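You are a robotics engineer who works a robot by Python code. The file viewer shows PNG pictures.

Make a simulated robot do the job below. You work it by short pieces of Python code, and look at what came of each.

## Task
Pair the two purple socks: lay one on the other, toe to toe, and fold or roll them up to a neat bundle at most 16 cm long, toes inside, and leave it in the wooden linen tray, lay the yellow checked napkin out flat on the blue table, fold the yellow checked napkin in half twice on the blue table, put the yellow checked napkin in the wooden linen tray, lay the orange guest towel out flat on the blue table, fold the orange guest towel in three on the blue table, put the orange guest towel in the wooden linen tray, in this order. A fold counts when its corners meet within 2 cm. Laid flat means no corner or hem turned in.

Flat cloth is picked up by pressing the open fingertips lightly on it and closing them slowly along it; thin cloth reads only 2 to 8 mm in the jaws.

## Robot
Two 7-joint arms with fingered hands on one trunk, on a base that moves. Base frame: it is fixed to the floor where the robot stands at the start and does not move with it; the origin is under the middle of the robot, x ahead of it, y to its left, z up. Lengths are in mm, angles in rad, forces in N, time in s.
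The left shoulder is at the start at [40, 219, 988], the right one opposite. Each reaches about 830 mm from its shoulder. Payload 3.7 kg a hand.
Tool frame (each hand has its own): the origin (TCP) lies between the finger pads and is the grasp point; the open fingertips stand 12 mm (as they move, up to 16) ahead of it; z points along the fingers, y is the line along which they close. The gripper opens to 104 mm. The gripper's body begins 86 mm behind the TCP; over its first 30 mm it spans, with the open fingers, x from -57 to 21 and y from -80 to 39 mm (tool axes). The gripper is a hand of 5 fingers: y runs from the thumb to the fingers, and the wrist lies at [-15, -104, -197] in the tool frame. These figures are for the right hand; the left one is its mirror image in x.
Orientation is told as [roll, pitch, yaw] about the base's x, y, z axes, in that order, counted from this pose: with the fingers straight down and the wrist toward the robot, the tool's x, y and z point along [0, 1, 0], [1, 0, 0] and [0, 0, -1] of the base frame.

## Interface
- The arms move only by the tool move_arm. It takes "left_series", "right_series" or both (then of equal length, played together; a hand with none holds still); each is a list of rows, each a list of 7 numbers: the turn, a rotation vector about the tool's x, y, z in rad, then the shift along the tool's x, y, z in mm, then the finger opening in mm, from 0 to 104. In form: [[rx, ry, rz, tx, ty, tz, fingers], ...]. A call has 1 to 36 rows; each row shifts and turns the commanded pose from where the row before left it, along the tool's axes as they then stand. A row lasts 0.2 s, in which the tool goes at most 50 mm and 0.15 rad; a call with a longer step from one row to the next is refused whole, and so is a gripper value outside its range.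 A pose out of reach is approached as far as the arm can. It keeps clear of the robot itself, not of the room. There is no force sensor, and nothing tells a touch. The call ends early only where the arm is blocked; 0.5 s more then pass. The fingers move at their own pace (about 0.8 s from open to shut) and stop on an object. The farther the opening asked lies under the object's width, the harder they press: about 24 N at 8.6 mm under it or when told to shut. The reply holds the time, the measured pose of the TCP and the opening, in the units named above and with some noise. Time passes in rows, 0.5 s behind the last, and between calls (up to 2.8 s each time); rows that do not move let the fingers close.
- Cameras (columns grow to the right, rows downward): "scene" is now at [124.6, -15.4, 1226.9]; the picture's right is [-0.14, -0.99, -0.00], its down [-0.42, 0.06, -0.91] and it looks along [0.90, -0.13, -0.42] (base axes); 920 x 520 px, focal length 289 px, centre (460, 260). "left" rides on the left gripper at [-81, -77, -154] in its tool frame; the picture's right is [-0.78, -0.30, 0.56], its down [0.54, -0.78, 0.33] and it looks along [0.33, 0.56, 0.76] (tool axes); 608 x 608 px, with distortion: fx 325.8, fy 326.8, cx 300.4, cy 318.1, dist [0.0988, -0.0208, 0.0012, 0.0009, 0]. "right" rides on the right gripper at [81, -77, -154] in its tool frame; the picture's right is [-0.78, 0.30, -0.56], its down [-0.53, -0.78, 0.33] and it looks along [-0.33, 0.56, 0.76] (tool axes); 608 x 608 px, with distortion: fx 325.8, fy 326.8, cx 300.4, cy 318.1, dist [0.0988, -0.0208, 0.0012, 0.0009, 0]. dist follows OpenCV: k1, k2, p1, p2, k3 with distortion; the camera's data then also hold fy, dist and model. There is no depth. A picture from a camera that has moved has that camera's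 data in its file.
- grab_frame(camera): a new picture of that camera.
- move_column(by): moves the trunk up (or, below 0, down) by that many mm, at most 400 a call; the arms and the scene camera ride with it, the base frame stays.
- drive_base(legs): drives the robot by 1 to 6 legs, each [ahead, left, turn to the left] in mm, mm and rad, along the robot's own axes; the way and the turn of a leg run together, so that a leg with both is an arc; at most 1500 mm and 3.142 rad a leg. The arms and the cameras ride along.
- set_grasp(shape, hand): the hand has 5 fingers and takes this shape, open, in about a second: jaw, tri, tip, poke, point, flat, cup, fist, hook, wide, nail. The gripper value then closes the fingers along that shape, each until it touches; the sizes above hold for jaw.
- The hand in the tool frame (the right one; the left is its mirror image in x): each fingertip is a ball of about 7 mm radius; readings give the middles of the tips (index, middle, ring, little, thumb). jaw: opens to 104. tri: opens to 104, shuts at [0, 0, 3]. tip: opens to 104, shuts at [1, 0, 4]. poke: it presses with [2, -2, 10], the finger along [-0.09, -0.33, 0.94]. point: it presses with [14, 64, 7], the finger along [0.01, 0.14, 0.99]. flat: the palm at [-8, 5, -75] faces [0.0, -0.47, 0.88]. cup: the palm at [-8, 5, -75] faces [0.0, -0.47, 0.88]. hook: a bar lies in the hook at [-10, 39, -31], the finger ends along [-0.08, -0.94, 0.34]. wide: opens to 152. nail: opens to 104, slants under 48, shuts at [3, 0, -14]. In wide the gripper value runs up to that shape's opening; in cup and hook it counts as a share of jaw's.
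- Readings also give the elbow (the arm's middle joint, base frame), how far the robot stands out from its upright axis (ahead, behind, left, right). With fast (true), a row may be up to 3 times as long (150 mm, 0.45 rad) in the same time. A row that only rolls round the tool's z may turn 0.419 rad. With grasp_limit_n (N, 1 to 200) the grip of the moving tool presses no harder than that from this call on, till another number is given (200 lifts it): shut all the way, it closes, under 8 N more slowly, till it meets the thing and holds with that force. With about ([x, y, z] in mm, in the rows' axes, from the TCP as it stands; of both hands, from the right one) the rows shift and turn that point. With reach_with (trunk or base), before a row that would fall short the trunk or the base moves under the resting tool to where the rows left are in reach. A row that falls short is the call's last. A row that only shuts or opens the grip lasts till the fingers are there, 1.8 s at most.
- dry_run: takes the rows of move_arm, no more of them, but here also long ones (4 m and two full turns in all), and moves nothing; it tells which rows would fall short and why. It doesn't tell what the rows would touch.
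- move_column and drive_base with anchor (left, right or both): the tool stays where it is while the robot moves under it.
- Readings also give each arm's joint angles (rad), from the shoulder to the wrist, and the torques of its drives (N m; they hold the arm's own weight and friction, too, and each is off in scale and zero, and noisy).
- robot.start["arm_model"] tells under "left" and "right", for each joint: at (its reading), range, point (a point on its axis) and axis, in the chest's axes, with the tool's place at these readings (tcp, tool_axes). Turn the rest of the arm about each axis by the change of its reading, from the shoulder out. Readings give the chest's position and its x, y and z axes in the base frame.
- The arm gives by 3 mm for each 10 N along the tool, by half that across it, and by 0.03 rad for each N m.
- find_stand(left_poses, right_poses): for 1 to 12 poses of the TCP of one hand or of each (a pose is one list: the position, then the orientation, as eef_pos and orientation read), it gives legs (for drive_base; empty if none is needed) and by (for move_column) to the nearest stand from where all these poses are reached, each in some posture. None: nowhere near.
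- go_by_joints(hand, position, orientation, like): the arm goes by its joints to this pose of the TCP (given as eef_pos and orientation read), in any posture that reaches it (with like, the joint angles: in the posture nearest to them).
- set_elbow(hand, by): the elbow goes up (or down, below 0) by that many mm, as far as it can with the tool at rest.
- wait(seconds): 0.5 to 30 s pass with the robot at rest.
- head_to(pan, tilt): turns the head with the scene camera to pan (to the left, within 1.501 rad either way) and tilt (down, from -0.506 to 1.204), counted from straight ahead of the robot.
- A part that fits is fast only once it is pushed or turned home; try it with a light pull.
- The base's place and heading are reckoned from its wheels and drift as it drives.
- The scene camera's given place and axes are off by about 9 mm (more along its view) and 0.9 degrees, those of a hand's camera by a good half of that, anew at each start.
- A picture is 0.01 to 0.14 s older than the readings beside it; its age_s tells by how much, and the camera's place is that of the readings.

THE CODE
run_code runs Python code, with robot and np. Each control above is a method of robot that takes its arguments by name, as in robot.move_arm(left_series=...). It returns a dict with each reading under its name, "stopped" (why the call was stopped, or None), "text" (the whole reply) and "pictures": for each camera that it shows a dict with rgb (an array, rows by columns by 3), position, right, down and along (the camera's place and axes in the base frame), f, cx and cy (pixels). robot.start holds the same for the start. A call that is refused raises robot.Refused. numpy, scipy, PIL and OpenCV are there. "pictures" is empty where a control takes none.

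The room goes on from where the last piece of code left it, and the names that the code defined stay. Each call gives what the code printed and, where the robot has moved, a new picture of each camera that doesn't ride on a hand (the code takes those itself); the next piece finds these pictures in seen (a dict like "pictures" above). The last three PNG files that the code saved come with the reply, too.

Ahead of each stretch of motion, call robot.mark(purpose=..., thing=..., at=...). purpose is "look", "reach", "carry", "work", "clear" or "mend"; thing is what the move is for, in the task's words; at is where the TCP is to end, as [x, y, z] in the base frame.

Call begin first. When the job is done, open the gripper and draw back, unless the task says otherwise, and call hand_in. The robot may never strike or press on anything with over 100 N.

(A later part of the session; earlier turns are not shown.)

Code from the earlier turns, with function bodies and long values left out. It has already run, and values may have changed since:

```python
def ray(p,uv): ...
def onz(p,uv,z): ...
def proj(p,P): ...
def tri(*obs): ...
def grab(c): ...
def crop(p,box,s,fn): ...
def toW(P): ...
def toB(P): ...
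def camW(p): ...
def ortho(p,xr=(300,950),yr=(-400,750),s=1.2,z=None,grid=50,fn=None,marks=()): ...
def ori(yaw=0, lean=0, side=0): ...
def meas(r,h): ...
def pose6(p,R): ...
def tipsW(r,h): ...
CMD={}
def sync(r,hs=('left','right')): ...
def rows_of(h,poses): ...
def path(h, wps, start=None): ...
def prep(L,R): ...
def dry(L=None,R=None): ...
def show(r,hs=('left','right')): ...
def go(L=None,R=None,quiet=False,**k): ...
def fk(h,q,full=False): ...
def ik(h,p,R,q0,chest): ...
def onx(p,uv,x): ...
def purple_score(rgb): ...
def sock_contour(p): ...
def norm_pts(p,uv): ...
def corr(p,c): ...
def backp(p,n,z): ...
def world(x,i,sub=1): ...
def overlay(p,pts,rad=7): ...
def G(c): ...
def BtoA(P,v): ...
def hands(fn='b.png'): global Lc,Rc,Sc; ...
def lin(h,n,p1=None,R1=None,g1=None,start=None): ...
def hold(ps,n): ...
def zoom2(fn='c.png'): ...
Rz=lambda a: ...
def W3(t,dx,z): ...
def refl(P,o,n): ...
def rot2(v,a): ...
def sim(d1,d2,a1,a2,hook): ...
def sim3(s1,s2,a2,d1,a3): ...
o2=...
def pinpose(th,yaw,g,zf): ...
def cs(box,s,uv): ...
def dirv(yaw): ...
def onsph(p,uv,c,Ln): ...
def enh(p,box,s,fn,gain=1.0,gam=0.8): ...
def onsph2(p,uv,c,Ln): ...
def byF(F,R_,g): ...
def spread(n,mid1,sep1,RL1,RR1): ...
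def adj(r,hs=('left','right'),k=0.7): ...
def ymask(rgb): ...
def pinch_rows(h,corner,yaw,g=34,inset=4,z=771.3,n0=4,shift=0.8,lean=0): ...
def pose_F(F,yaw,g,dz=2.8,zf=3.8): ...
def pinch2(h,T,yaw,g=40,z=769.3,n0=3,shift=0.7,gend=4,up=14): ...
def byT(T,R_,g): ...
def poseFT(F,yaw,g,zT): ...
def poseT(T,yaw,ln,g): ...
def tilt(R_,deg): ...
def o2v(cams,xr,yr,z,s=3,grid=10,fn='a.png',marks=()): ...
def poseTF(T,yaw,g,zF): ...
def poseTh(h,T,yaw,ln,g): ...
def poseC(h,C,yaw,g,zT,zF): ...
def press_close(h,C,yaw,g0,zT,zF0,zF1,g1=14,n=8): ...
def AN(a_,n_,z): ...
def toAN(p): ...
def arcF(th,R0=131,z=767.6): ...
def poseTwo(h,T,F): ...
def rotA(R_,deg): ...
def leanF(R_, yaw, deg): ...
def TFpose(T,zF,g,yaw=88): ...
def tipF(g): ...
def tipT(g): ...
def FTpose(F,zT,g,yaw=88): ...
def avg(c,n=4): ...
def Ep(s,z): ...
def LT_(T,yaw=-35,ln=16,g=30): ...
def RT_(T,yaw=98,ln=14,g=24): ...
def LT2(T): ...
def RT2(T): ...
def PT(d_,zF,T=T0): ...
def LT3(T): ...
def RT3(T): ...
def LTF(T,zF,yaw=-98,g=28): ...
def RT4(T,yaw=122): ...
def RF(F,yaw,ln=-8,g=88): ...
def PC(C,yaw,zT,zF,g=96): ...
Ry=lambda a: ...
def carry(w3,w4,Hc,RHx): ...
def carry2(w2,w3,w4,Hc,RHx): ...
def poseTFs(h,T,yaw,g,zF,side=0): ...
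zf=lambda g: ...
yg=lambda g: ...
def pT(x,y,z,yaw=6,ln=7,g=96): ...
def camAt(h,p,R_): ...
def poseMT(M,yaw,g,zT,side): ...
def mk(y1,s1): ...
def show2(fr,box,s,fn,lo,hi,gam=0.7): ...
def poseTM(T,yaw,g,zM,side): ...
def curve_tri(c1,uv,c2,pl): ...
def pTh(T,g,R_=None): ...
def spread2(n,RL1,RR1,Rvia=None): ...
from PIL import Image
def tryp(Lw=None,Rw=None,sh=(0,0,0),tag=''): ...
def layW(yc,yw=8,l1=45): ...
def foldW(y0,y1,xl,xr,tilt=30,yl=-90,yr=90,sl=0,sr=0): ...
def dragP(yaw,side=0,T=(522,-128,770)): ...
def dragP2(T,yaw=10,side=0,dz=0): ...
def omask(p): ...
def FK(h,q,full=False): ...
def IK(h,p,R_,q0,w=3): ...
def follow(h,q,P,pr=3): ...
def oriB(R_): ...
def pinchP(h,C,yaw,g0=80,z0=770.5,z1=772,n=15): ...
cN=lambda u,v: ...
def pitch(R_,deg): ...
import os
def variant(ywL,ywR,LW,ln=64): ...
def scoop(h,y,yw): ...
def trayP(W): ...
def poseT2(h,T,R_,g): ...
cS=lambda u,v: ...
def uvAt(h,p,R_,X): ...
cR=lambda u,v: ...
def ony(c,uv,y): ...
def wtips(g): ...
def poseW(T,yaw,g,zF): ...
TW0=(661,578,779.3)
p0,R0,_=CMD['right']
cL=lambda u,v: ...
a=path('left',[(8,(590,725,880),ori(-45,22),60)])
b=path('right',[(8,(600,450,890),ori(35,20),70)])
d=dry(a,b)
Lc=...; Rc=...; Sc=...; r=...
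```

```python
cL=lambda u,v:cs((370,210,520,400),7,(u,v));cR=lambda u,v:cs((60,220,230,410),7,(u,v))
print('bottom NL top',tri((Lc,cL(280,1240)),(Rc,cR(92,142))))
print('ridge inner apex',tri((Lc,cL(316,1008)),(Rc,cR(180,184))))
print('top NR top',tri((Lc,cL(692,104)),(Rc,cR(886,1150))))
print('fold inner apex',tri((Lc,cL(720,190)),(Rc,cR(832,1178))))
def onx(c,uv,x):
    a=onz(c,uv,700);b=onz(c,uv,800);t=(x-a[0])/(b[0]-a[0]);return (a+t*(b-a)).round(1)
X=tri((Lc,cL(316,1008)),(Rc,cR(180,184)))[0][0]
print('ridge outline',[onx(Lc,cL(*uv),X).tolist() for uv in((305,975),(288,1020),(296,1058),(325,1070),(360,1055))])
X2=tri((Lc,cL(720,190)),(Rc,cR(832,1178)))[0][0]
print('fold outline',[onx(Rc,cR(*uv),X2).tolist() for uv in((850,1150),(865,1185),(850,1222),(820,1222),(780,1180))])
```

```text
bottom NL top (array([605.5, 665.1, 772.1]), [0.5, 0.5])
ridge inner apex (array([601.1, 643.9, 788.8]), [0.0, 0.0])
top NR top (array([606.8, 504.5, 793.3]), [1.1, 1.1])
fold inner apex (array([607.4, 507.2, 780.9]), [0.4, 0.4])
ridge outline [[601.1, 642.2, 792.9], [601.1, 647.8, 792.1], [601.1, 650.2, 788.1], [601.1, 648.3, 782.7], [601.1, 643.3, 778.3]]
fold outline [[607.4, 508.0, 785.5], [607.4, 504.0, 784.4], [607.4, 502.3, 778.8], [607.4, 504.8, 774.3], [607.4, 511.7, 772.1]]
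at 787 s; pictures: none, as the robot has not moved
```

```python
robot.mark(purpose='mend',thing='orange guest towel (near end of the upper fold)',at=list(toB((632,636,789))))
Lp=path('left',[(7,)+poseTh('left',(630,668,820),-88,20,48),(4,)+poseTh('left',(632,662,780),-88,20,46),(3,)+poseTh('left',(632,650,780.5),-88,20,38),(4,)+poseTh('left',(632,645,782),-88,18,10)])
Lp+=[(Lp[-1][0],Lp[-1][1],0)]*2
d=dry(Lp,None)
if 'short' not in d['text']:
    r=go(Lp,None);hands();print(tipsW(r,'left')[[0,1,4]].round(1))
    enh(Lc,(200,260,480,560),4,'c.png',1.2,0.85);enh(Rc,(20,180,230,410),5,'d.png',1.8,0.85)
```

```text
left_series 20 max step 19.3 max turn 0.107
every row is in reach
left fingertips at the last pose, as now bent (base frame): [[986.0, -132.0, 798.0], [1003.0, -138.0, 798.0], [1036.0, -85.0, 840.0], [1048.0, -85.0, 846.0], [1015.0, -68.0, 775.0]]
t 791.7
left at [627.8 634.4 790. ] err [-5.  -0.4  0.8] rot err(mrad) [-11.    3.4  -2.4] w 7.9 cmd 0 tipz [789.4 790.6 846.4 852.2 785.2]
    q [0.918, 0.653, -1.286, 1.103, 2.231, -0.993, -1.607] tau [13.91, 3.66, 5.76, 2.64, 0.65, -0.09, 0.04]
[[620.1 625.  789.4]
 [637.1 625.7 790.6]
 [625.4 642.6 785.2]]
at 792 s; pictures: scene, b.png, c.png, d.png
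```

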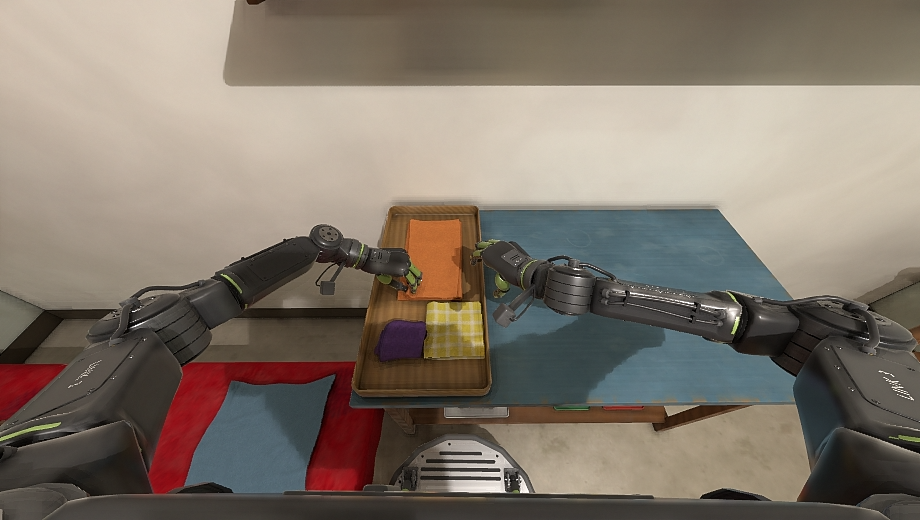

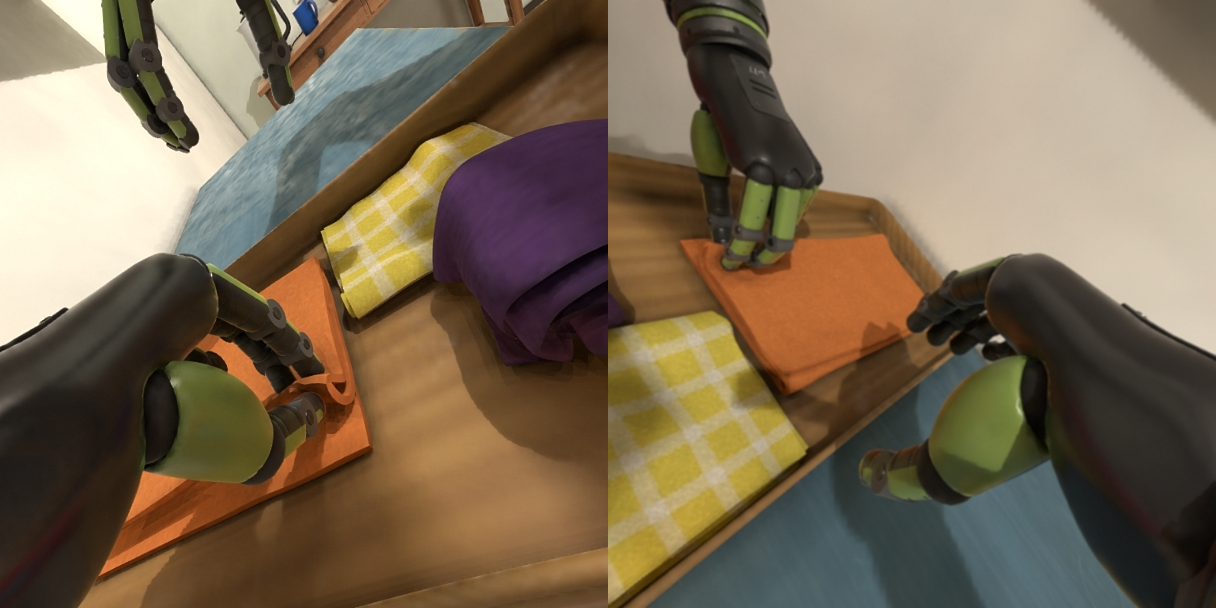

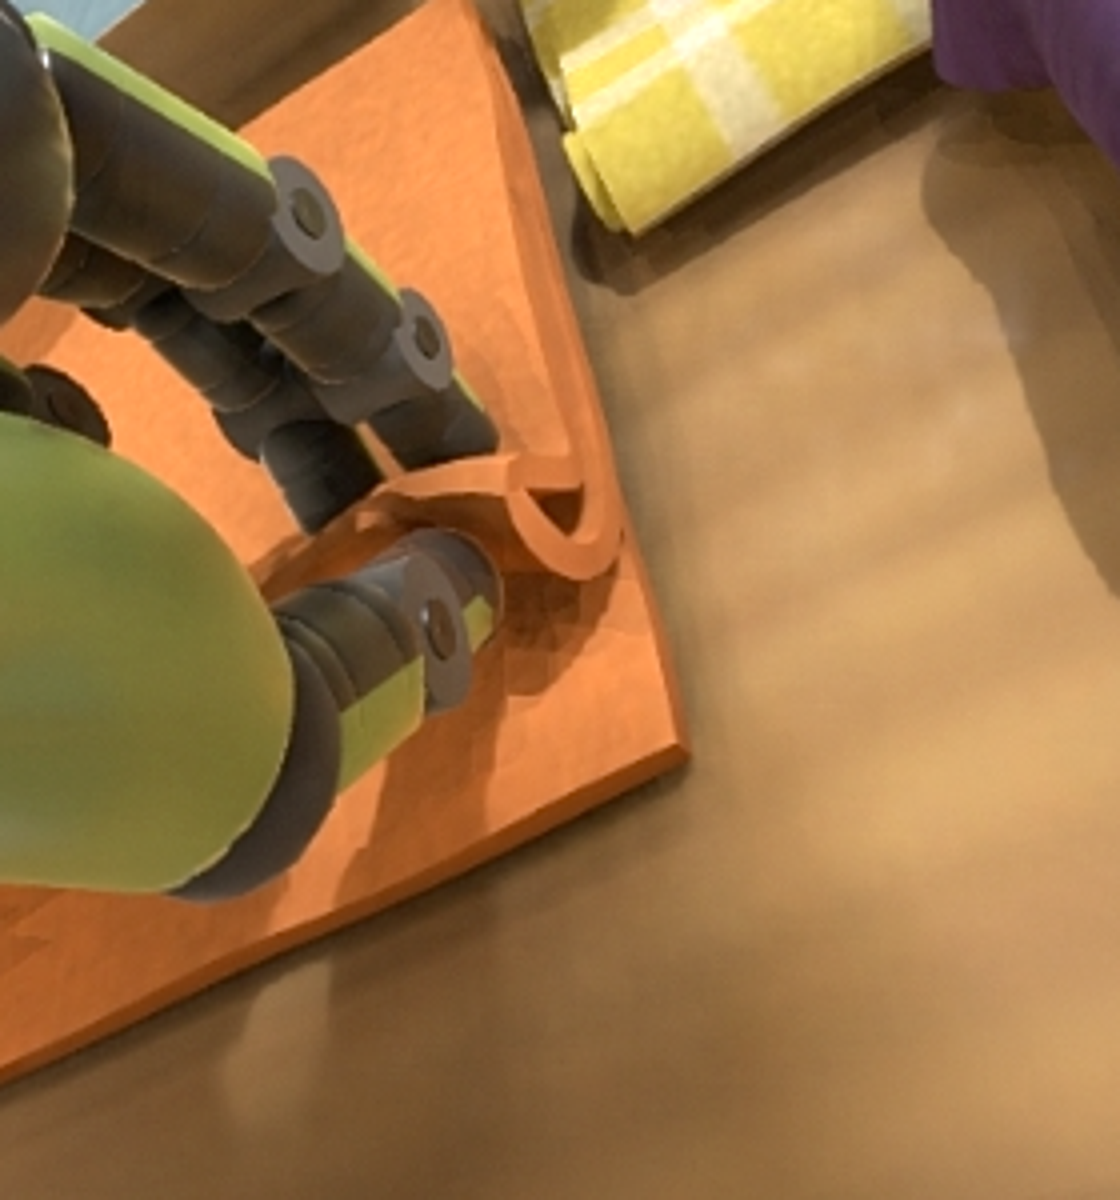

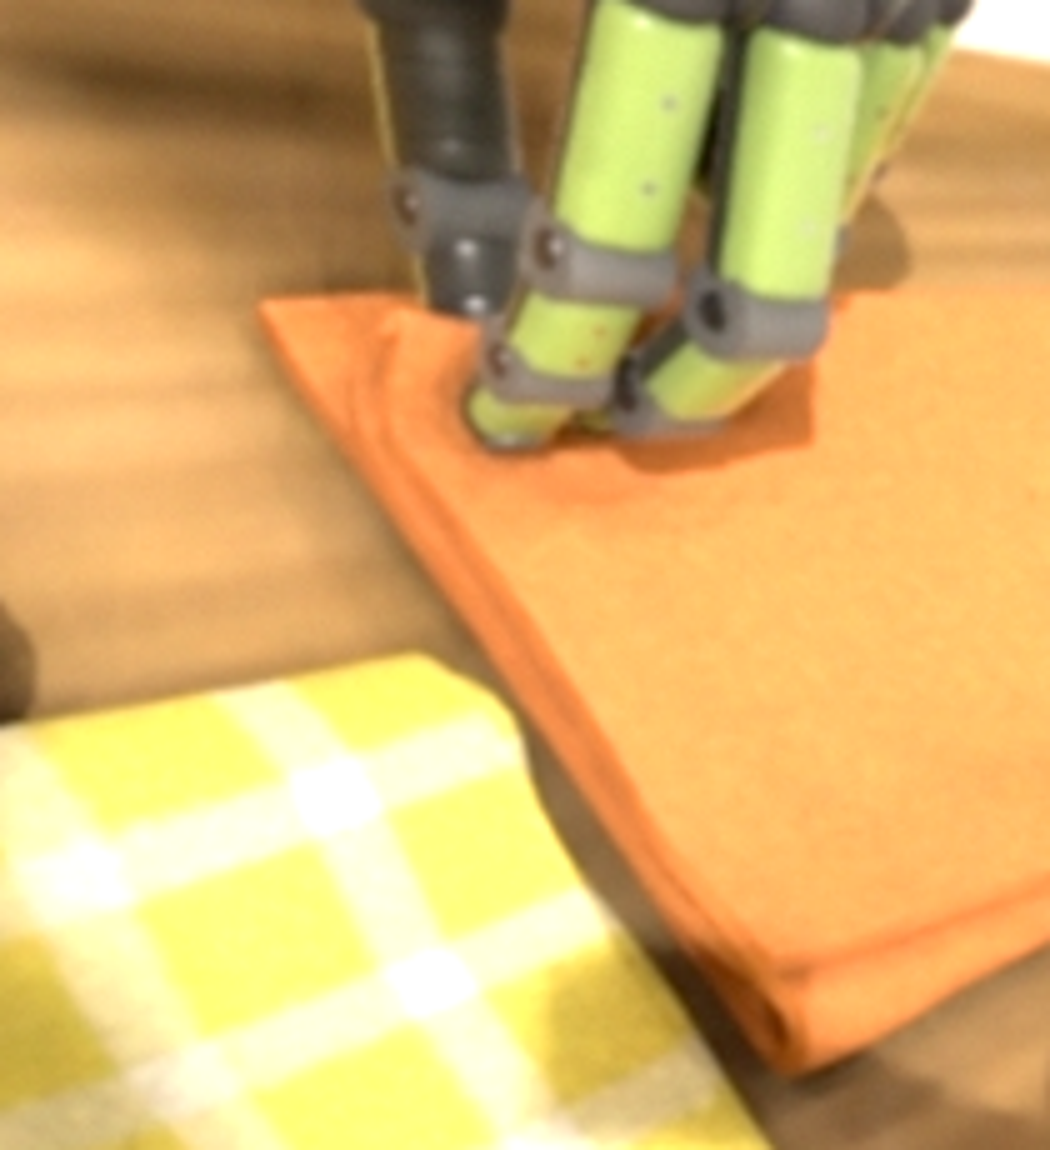

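```python
cL=lambda u,v:cs((200,260,480,560),4,(u,v));cR=lambda u,v:cs((20,180,230,410),5,(u,v))
print('bottom NL',tri((Lc,cL(676,744)),(Rc,cR(260,303))))
A=tri((Lc,cL(514,488)),(Rc,cR(396,322)));print('apex',A)
print('top NR',tri((Lc,(316,257)),(Rc,cR(776,962))))
for X in(603,606):
    print(X,'mid line',[onx(Lc,cL(*uv),X)[1:].tolist() for uv in((505,140),(525,250),(548,360),(568,440),(570,475),(545,475),(518,486),(530,530),(570,565),(600,545),(600,490),(585,420))])
enh(Lc,(280,235,400,470),6,'c.png',1.15,0.9)
```

```text
bottom NL (array([605.3, 664.7, 771.1]), [0.1, 0.1])
apex (array([608.1, 639.9, 794. ]), [0.0, 0.0])
top NR (array([604.7, 515.9, 788.1]), [1.1, 1.1])
603 mid line [[564.6, 785.7], [593.9, 787.1], [616.9, 787.4], [630.6, 786.7], [637.3, 788.3], [641.3, 795.0], [647.1, 802.1], [652.5, 801.2], [653.0, 793.2], [645.6, 784.2], [635.1, 780.5], [623.0, 780.0]]
606 mid line [[555.6, 779.4], [586.3, 780.9], [610.6, 781.2], [625.0, 780.4], [632.0, 782.1], [636.2, 789.1], [642.2, 796.6], [648.0, 795.6], [648.5, 787.3], [640.7, 777.8], [629.7, 773.9], [616.9, 773.4]]
at 792 s; pictures: c.png
```

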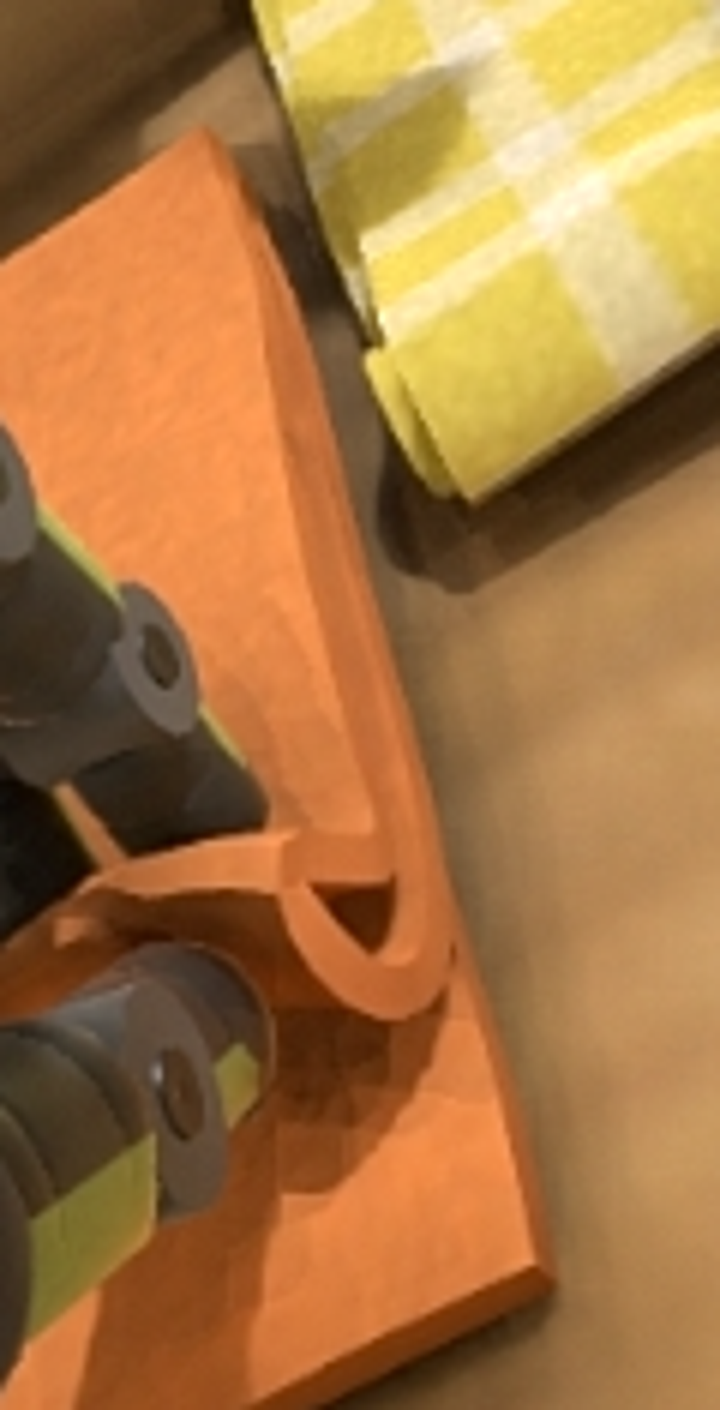

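```python
robot.mark(purpose='mend',thing='orange guest towel (top layer back to the right)',at=list(toB((640,610,784))))
Lp=path('left',[(2,)+poseTh('left',(633,650,783),-88,22,26),(3,)+poseTFs('left',(638,656,783),-88,62,800),(3,)+poseTFs('left',(640,656,776),-88,62,785)]);Lp=hold(Lp,1)
r=go(Lp,None);hands();print(tipsW(r,'left')[[0,1,4]].round(1));enh(Rc,(20,180,230,410),4,'c.png',1.8,0.85)
Lp=[poseTFs('left',(640,656,776),-88,g,785) for g in(66,70,74,78)]
r=go(Lp,None);hands();print(tipsW(r,'left')[[0,1,4]].round(1));enh(Rc,(20,180,230,410),4,'d.png',1.8,0.85)
Image.fromarray(np.hstack([np.array(Image.open('c.png')),np.array(Image.open('d.png'))])).save('c.png');os.remove('d.png')
```

```text
t 794.6
left at [637.7 618.  785.4] err [-4.1 -0.7  1.7] rot err(mrad) [-7.1 -7.2 -0.2] w 60.3 cmd 62.0 tipz [786.3 787.  838.6 845.7 777.1]
    q [1.033, 0.604, -1.436, 1.154, 2.059, -0.904, -1.389] tau [13.7, 2.47, 4.78, 2.37, 0.29, 0.02, 0.18]
[[630.4 579.9 786.3]
 [648.  579.8 787. ]
 [636.3 656.4 777.1]]
t 795.9
left at [637.1 610.8 784.6] err [-5.   0.2  1.1] rot err(mrad) [-7.4 -5.2  1.5] w 77.7 cmd 78 tipz [785.9 786.  838.1 845.2 776.9]
    q [1.049, 0.588, -1.456, 1.162, 2.028, -0.892, -1.344] tau [13.69, 2.66, 5.8, 1.76, 0.36, 0.06, 0.06]
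[[629.6 564.7 785.9]
 [646.6 566.5 786. ]
 [635.8 659.9 776.9]]
at 796 s; pictures: scene, b.png, c.png
```

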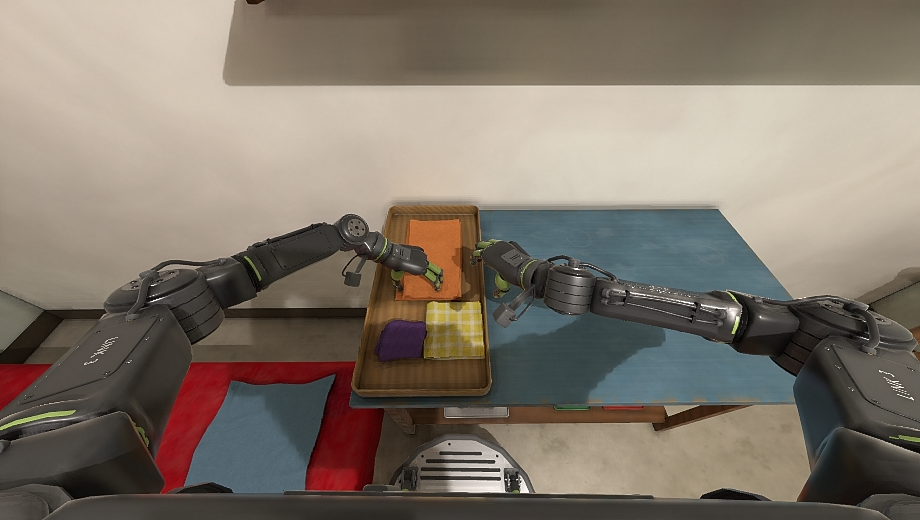

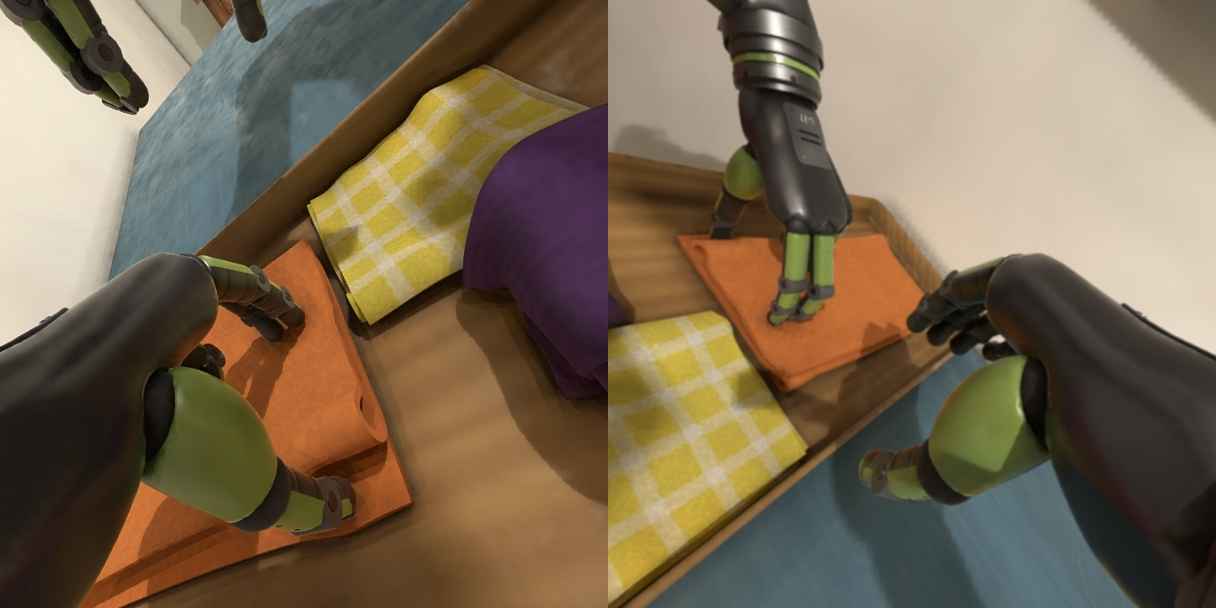

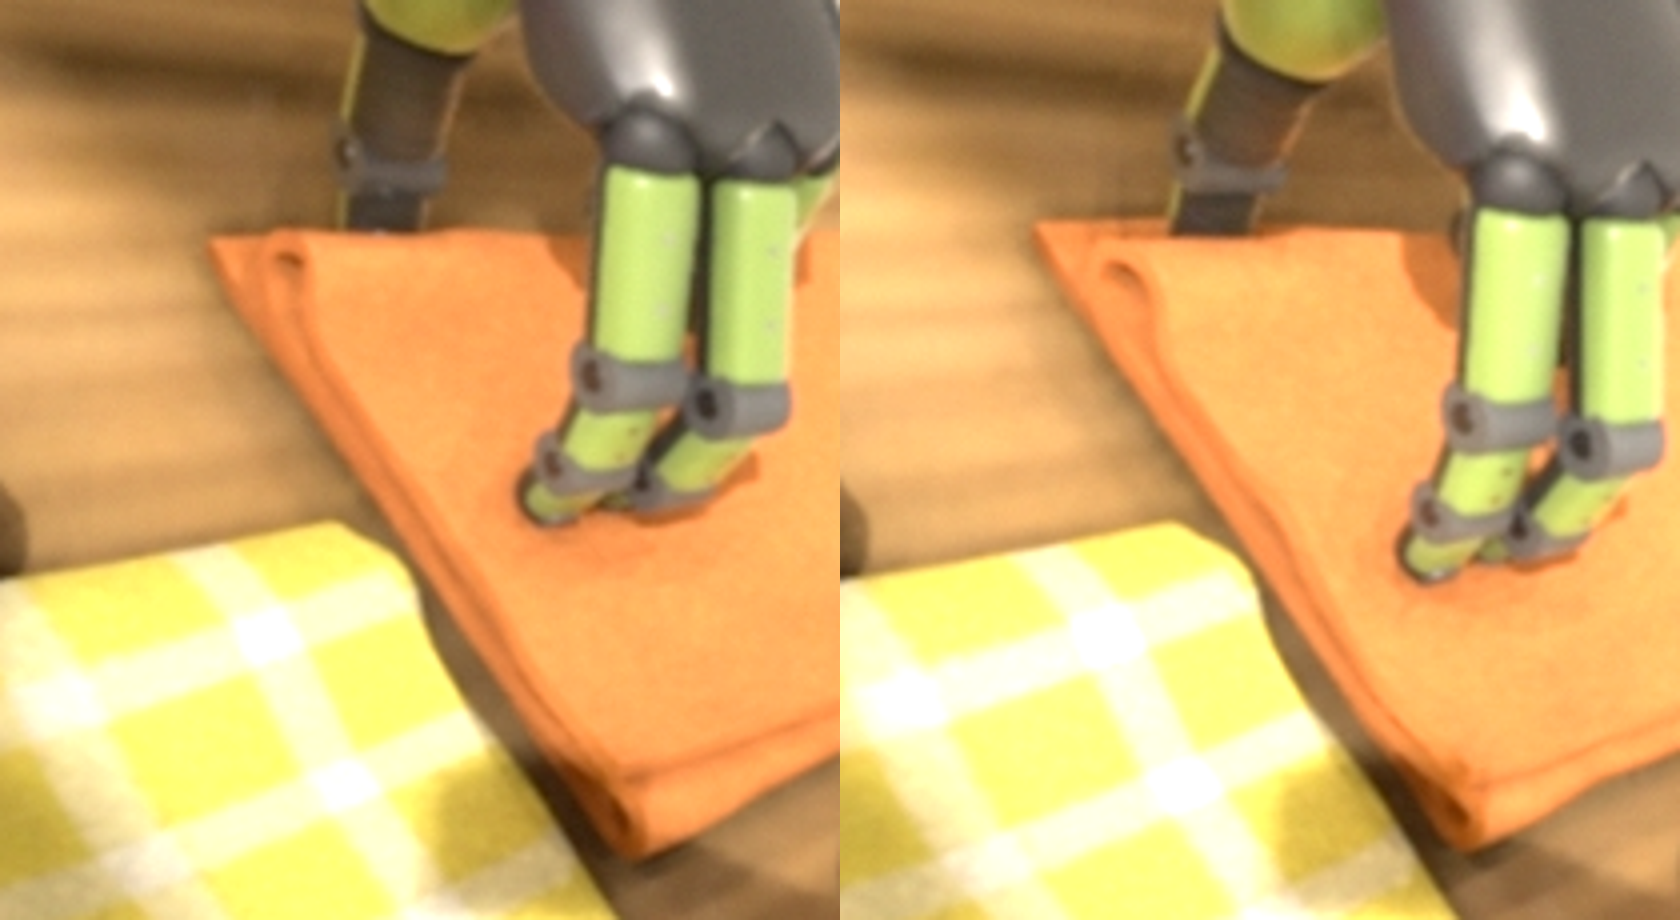

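```python
Lp=[poseTFs('left',(640,656,776),-88,78,782)]*2+[poseTFs('left',(640,655,776),-88,g,782) for g in(81.5,85,88)]
r=go(Lp,None);hands();print(tipsW(r,'left')[[0,1,4]].round(1));enh(Rc,(20,180,230,410),5,'d.png',1.8,0.85);enh(Lc,(240,220,460,560),4,'c.png',1.2,0.85)
```

```text
t 797.5
left at [638.5 606.  783.5] err [-3.7  1.7  1.6] rot err(mrad) [-6.3 -3.2 -0.9] w 92.8 cmd 88 tipz [782.  783.6 837.4 844.6 775.4]
    q [1.073, 0.567, -1.487, 1.171, 1.979, -0.881, -1.278] tau [13.95, 2.03, 5.45, 2.24, 0.23, 0.26, 0.08]
[[631.2 553.2 782. ]
 [648.9 554.2 783.6]
 [636.3 657.7 775.4]]
at 798 s; pictures: scene, b.png, d.png, c.png
```

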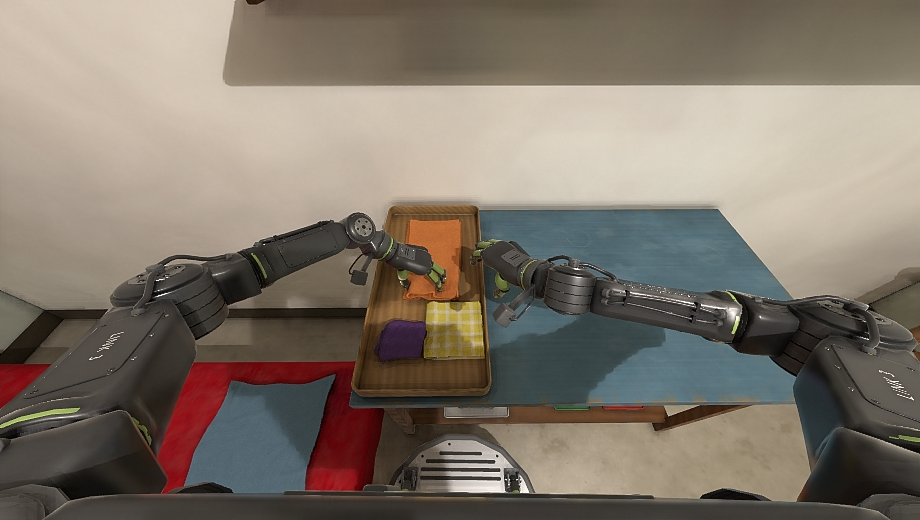

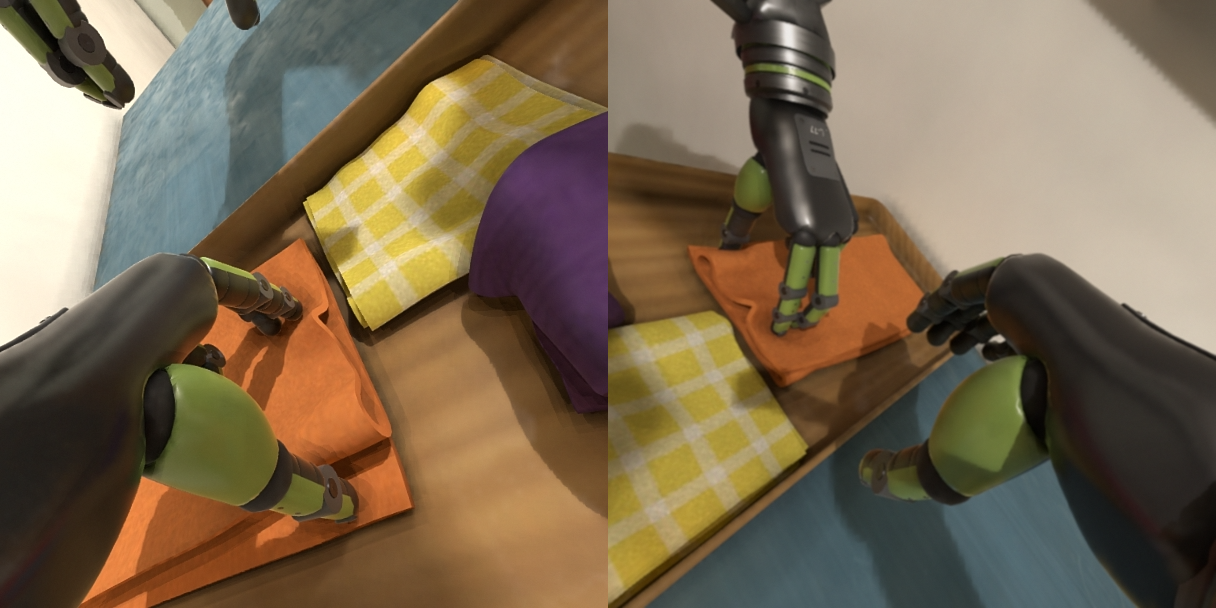

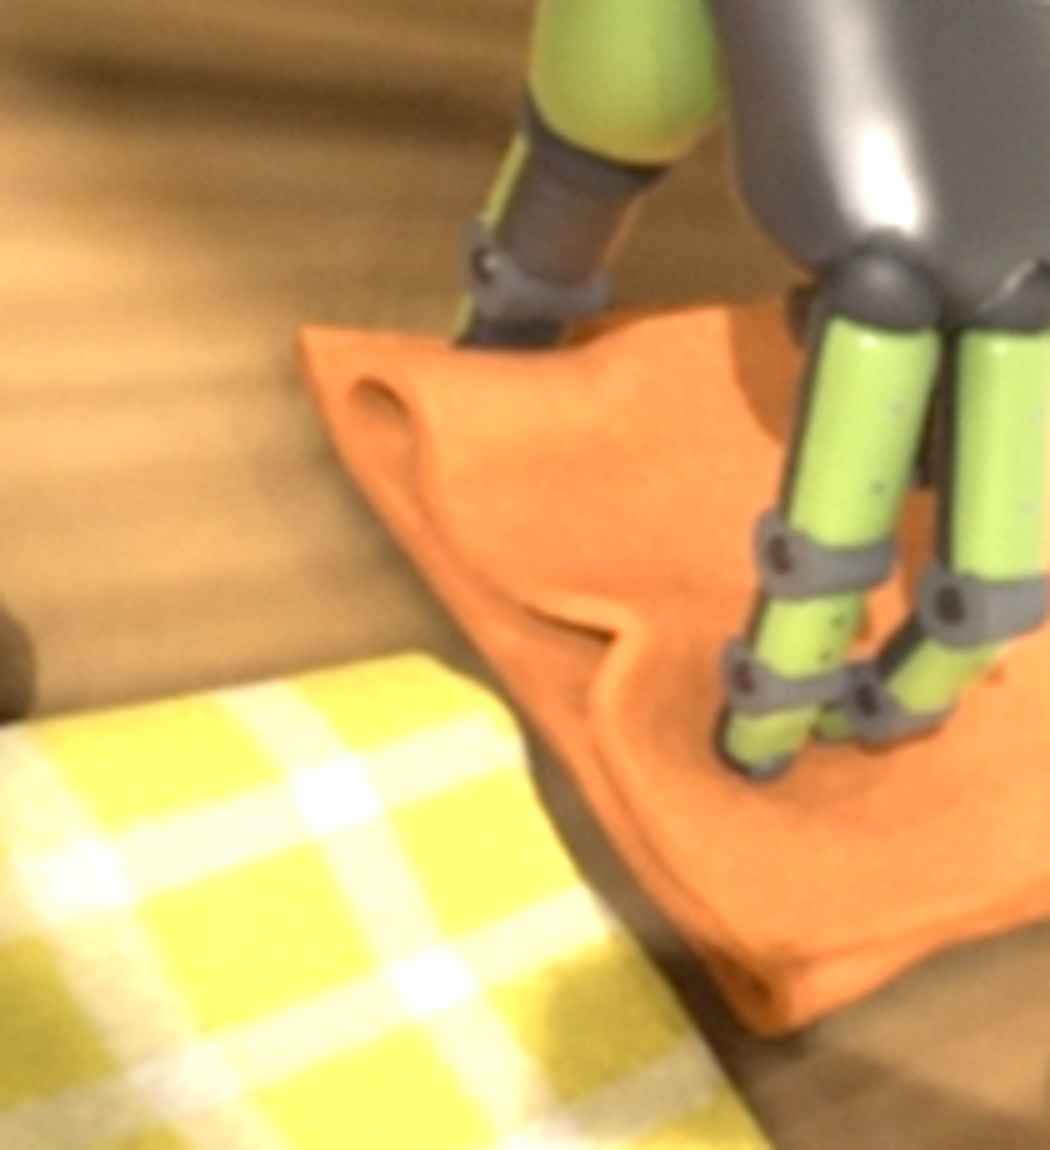

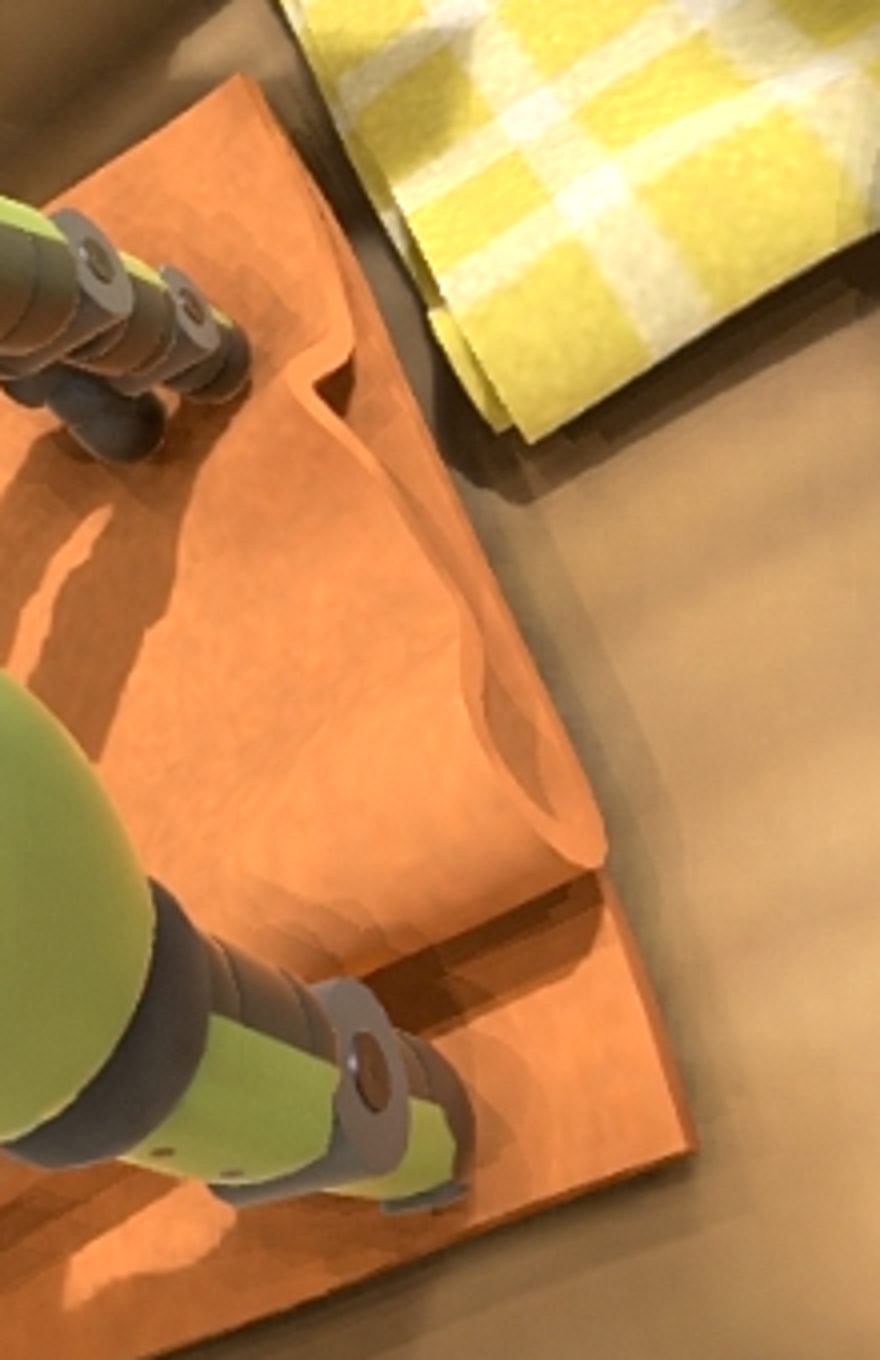

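```python
print('bottom NL',tri((Lc,(414,508)),(Rc,(80,245.3))),'top NR',tri((Lc,(300.5,238.3)),(Rc,(176,372))))
robot.mark(purpose='clear',thing='orange guest towel',at=list(toB((610,700,860))))
p0,R0,g0=CMD['left']
Lp=path('left',[(3,p0+[0,0,28],R0,88),(5,(612,700,858),ori(-60,20),60)])
r=go(Lp,None);hands();Lc=avg('left',3);Rc=avg('right',3);Sc=avg('scene',4)
enh(Rc,(20,180,230,410),5,'d.png',1.8,0.85);o2([Sc],(560,940),(440,740),775,s=2.4)
```

```text
bottom NL (array([611.1, 666.5, 763.3]), [2.6, 2.6]) top NR (array([604.6, 514.7, 791.9]), [0.5, 0.5])
t 800.8
left at [607.4 700.1 858.7] err [-4.6  0.1  0.7] rot err(mrad) [-11.3  -4.3  -4.5] w 59.3 cmd 60.0 tipz [867.9 867.6 907.4 912.3 842.2]
    q [0.908, 1.096, -1.344, 1.677, 2.185, -0.469, -1.157] tau [10.5, 5.98, 6.79, 2.63, 0.21, 0.34, 0.17]
at 801 s; pictures: scene, b.png, d.png, a.png
```

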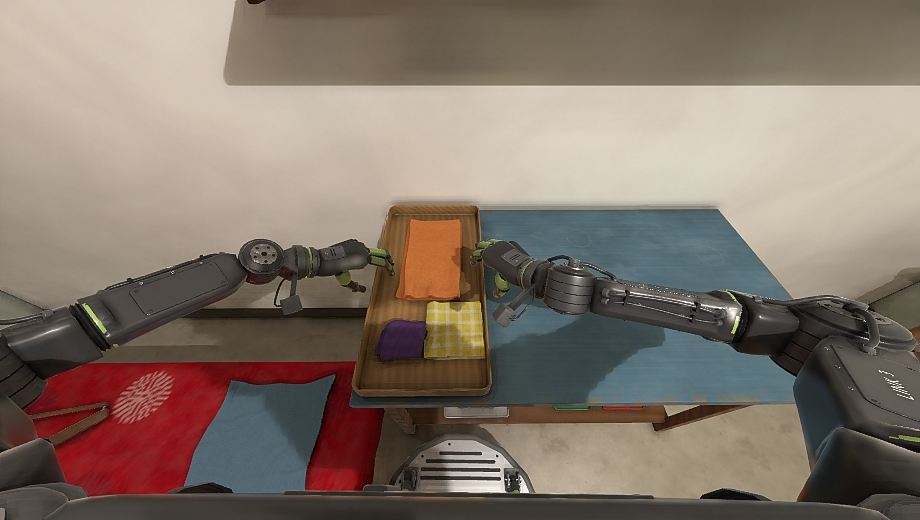

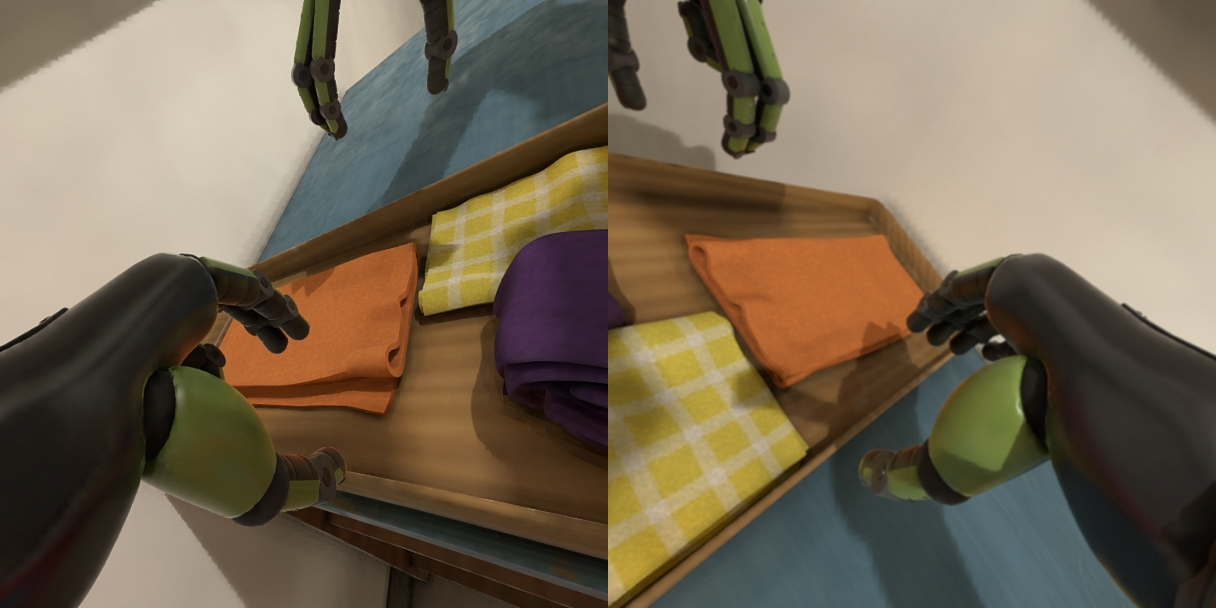

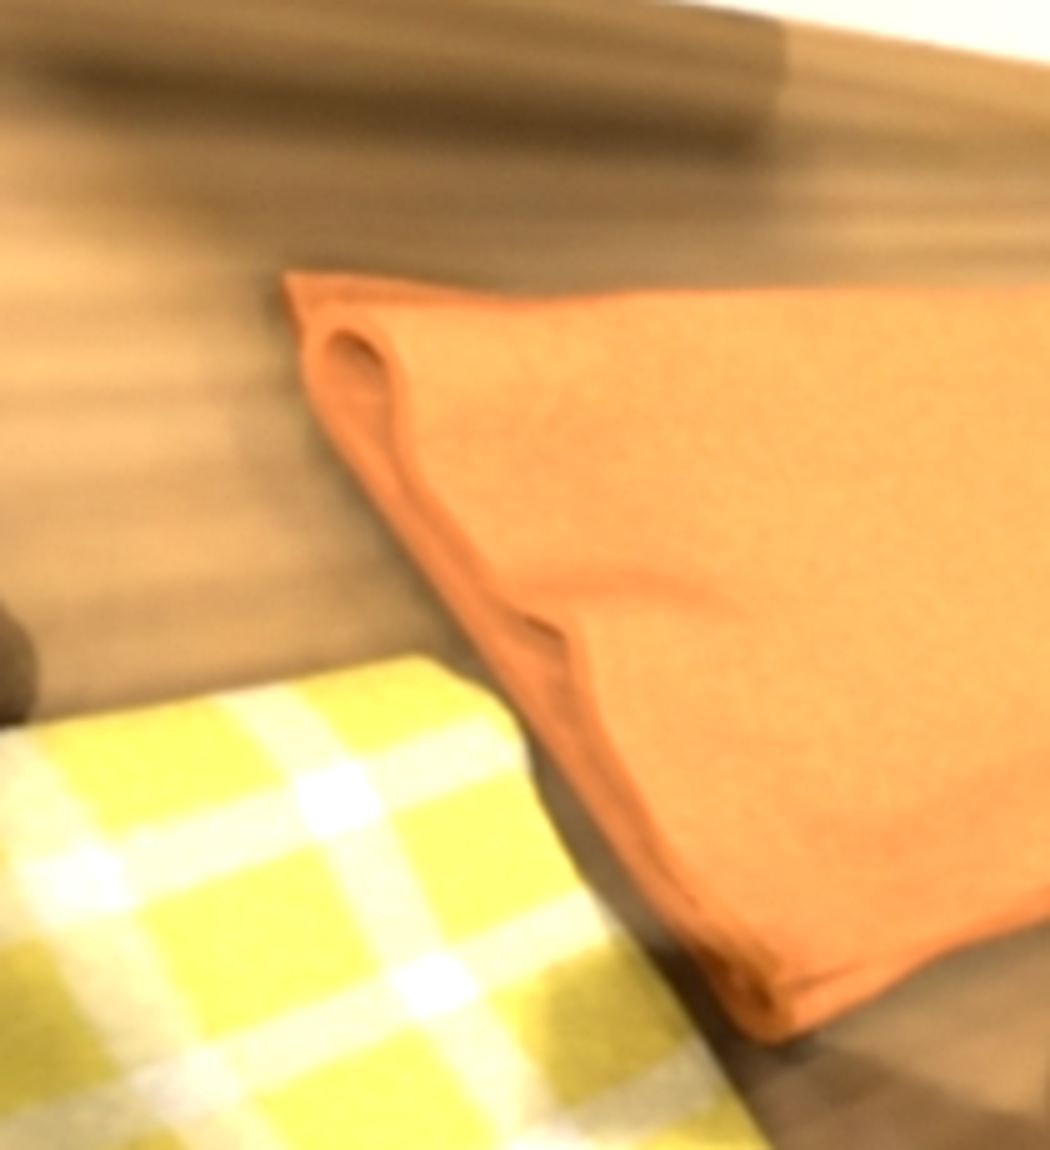

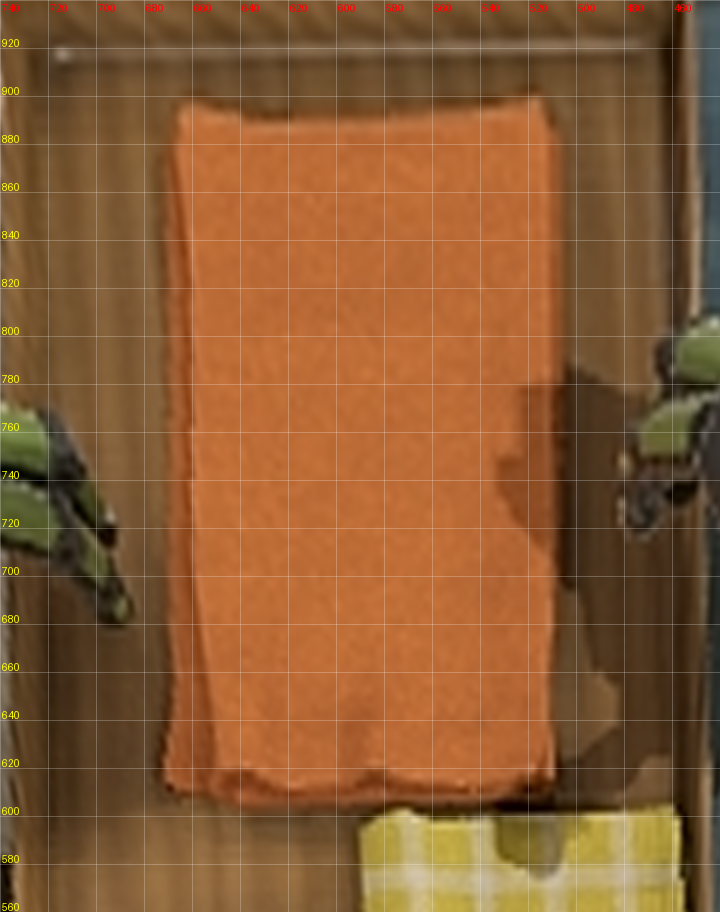

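```python
print(r['right_width'],r['right_fingertips'])
robot.mark(purpose='mend',thing='orange guest towel (top layer back to the right)',at=list(toB((648,530,787))))
Rp=path('right',[(7,)+poseTFs('right',(650,492,815),88,88,822),(4,)+poseTFs('right',(650,490,781),88,88,786.5)])
Rp2=[poseTFs('right',(650,490,781),88,g,786.5) for g in(84.5,81,77.5,74)]
d=dry(None,Rp+Rp2)
if 'short' not in d['text']:
    r=go(None,Rp);print(tipsW(r,'right').round(1));hands();enh(Lc,(250,220,450,440),4,'c.png',1.2,0.85)
```

```text
72.9 [[6.0, 42.0, 4.3], [-10.9, 41.4, 5.0], [-27.7, 43.3, -0.1], [-42.9, 43.6, -12.6], [0.3, -43.1, 3.1]]
right_series 15 max step 23.6 max turn 0.137
every row is in reach
right fingertips at the last pose, as now bent (base frame): [[1001.0, -161.0, 785.0], [1017.0, -167.0, 785.0], [1032.0, -172.0, 789.0], [1047.0, -178.0, 802.0], [976.0, -242.0, 780.0]]
t 803.7
right at [648.8 541.2 785.5] err [-3.4  0.5 -1.1] rot err(mrad) [-0.5  5.   0.4] w 90.1 cmd 88.0 tipz [784.7 784.6 788.1 803.8 779.8]
    q [1.511, 0.031, -2.477, 0.983, 0.099, 0.539, 1.456] tau [13.77, 0.27, 4.81, -3.24, 0.47, -0.01, 0.0]
[[645.1 592.1 784.7]
 [661.9 592.4 784.6]
 [678.  591.8 788.1]
 [693.1 587.6 803.8]
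 [646.2 489.7 779.8]]
at 804 s; pictures: scene, b.png, c.png
```

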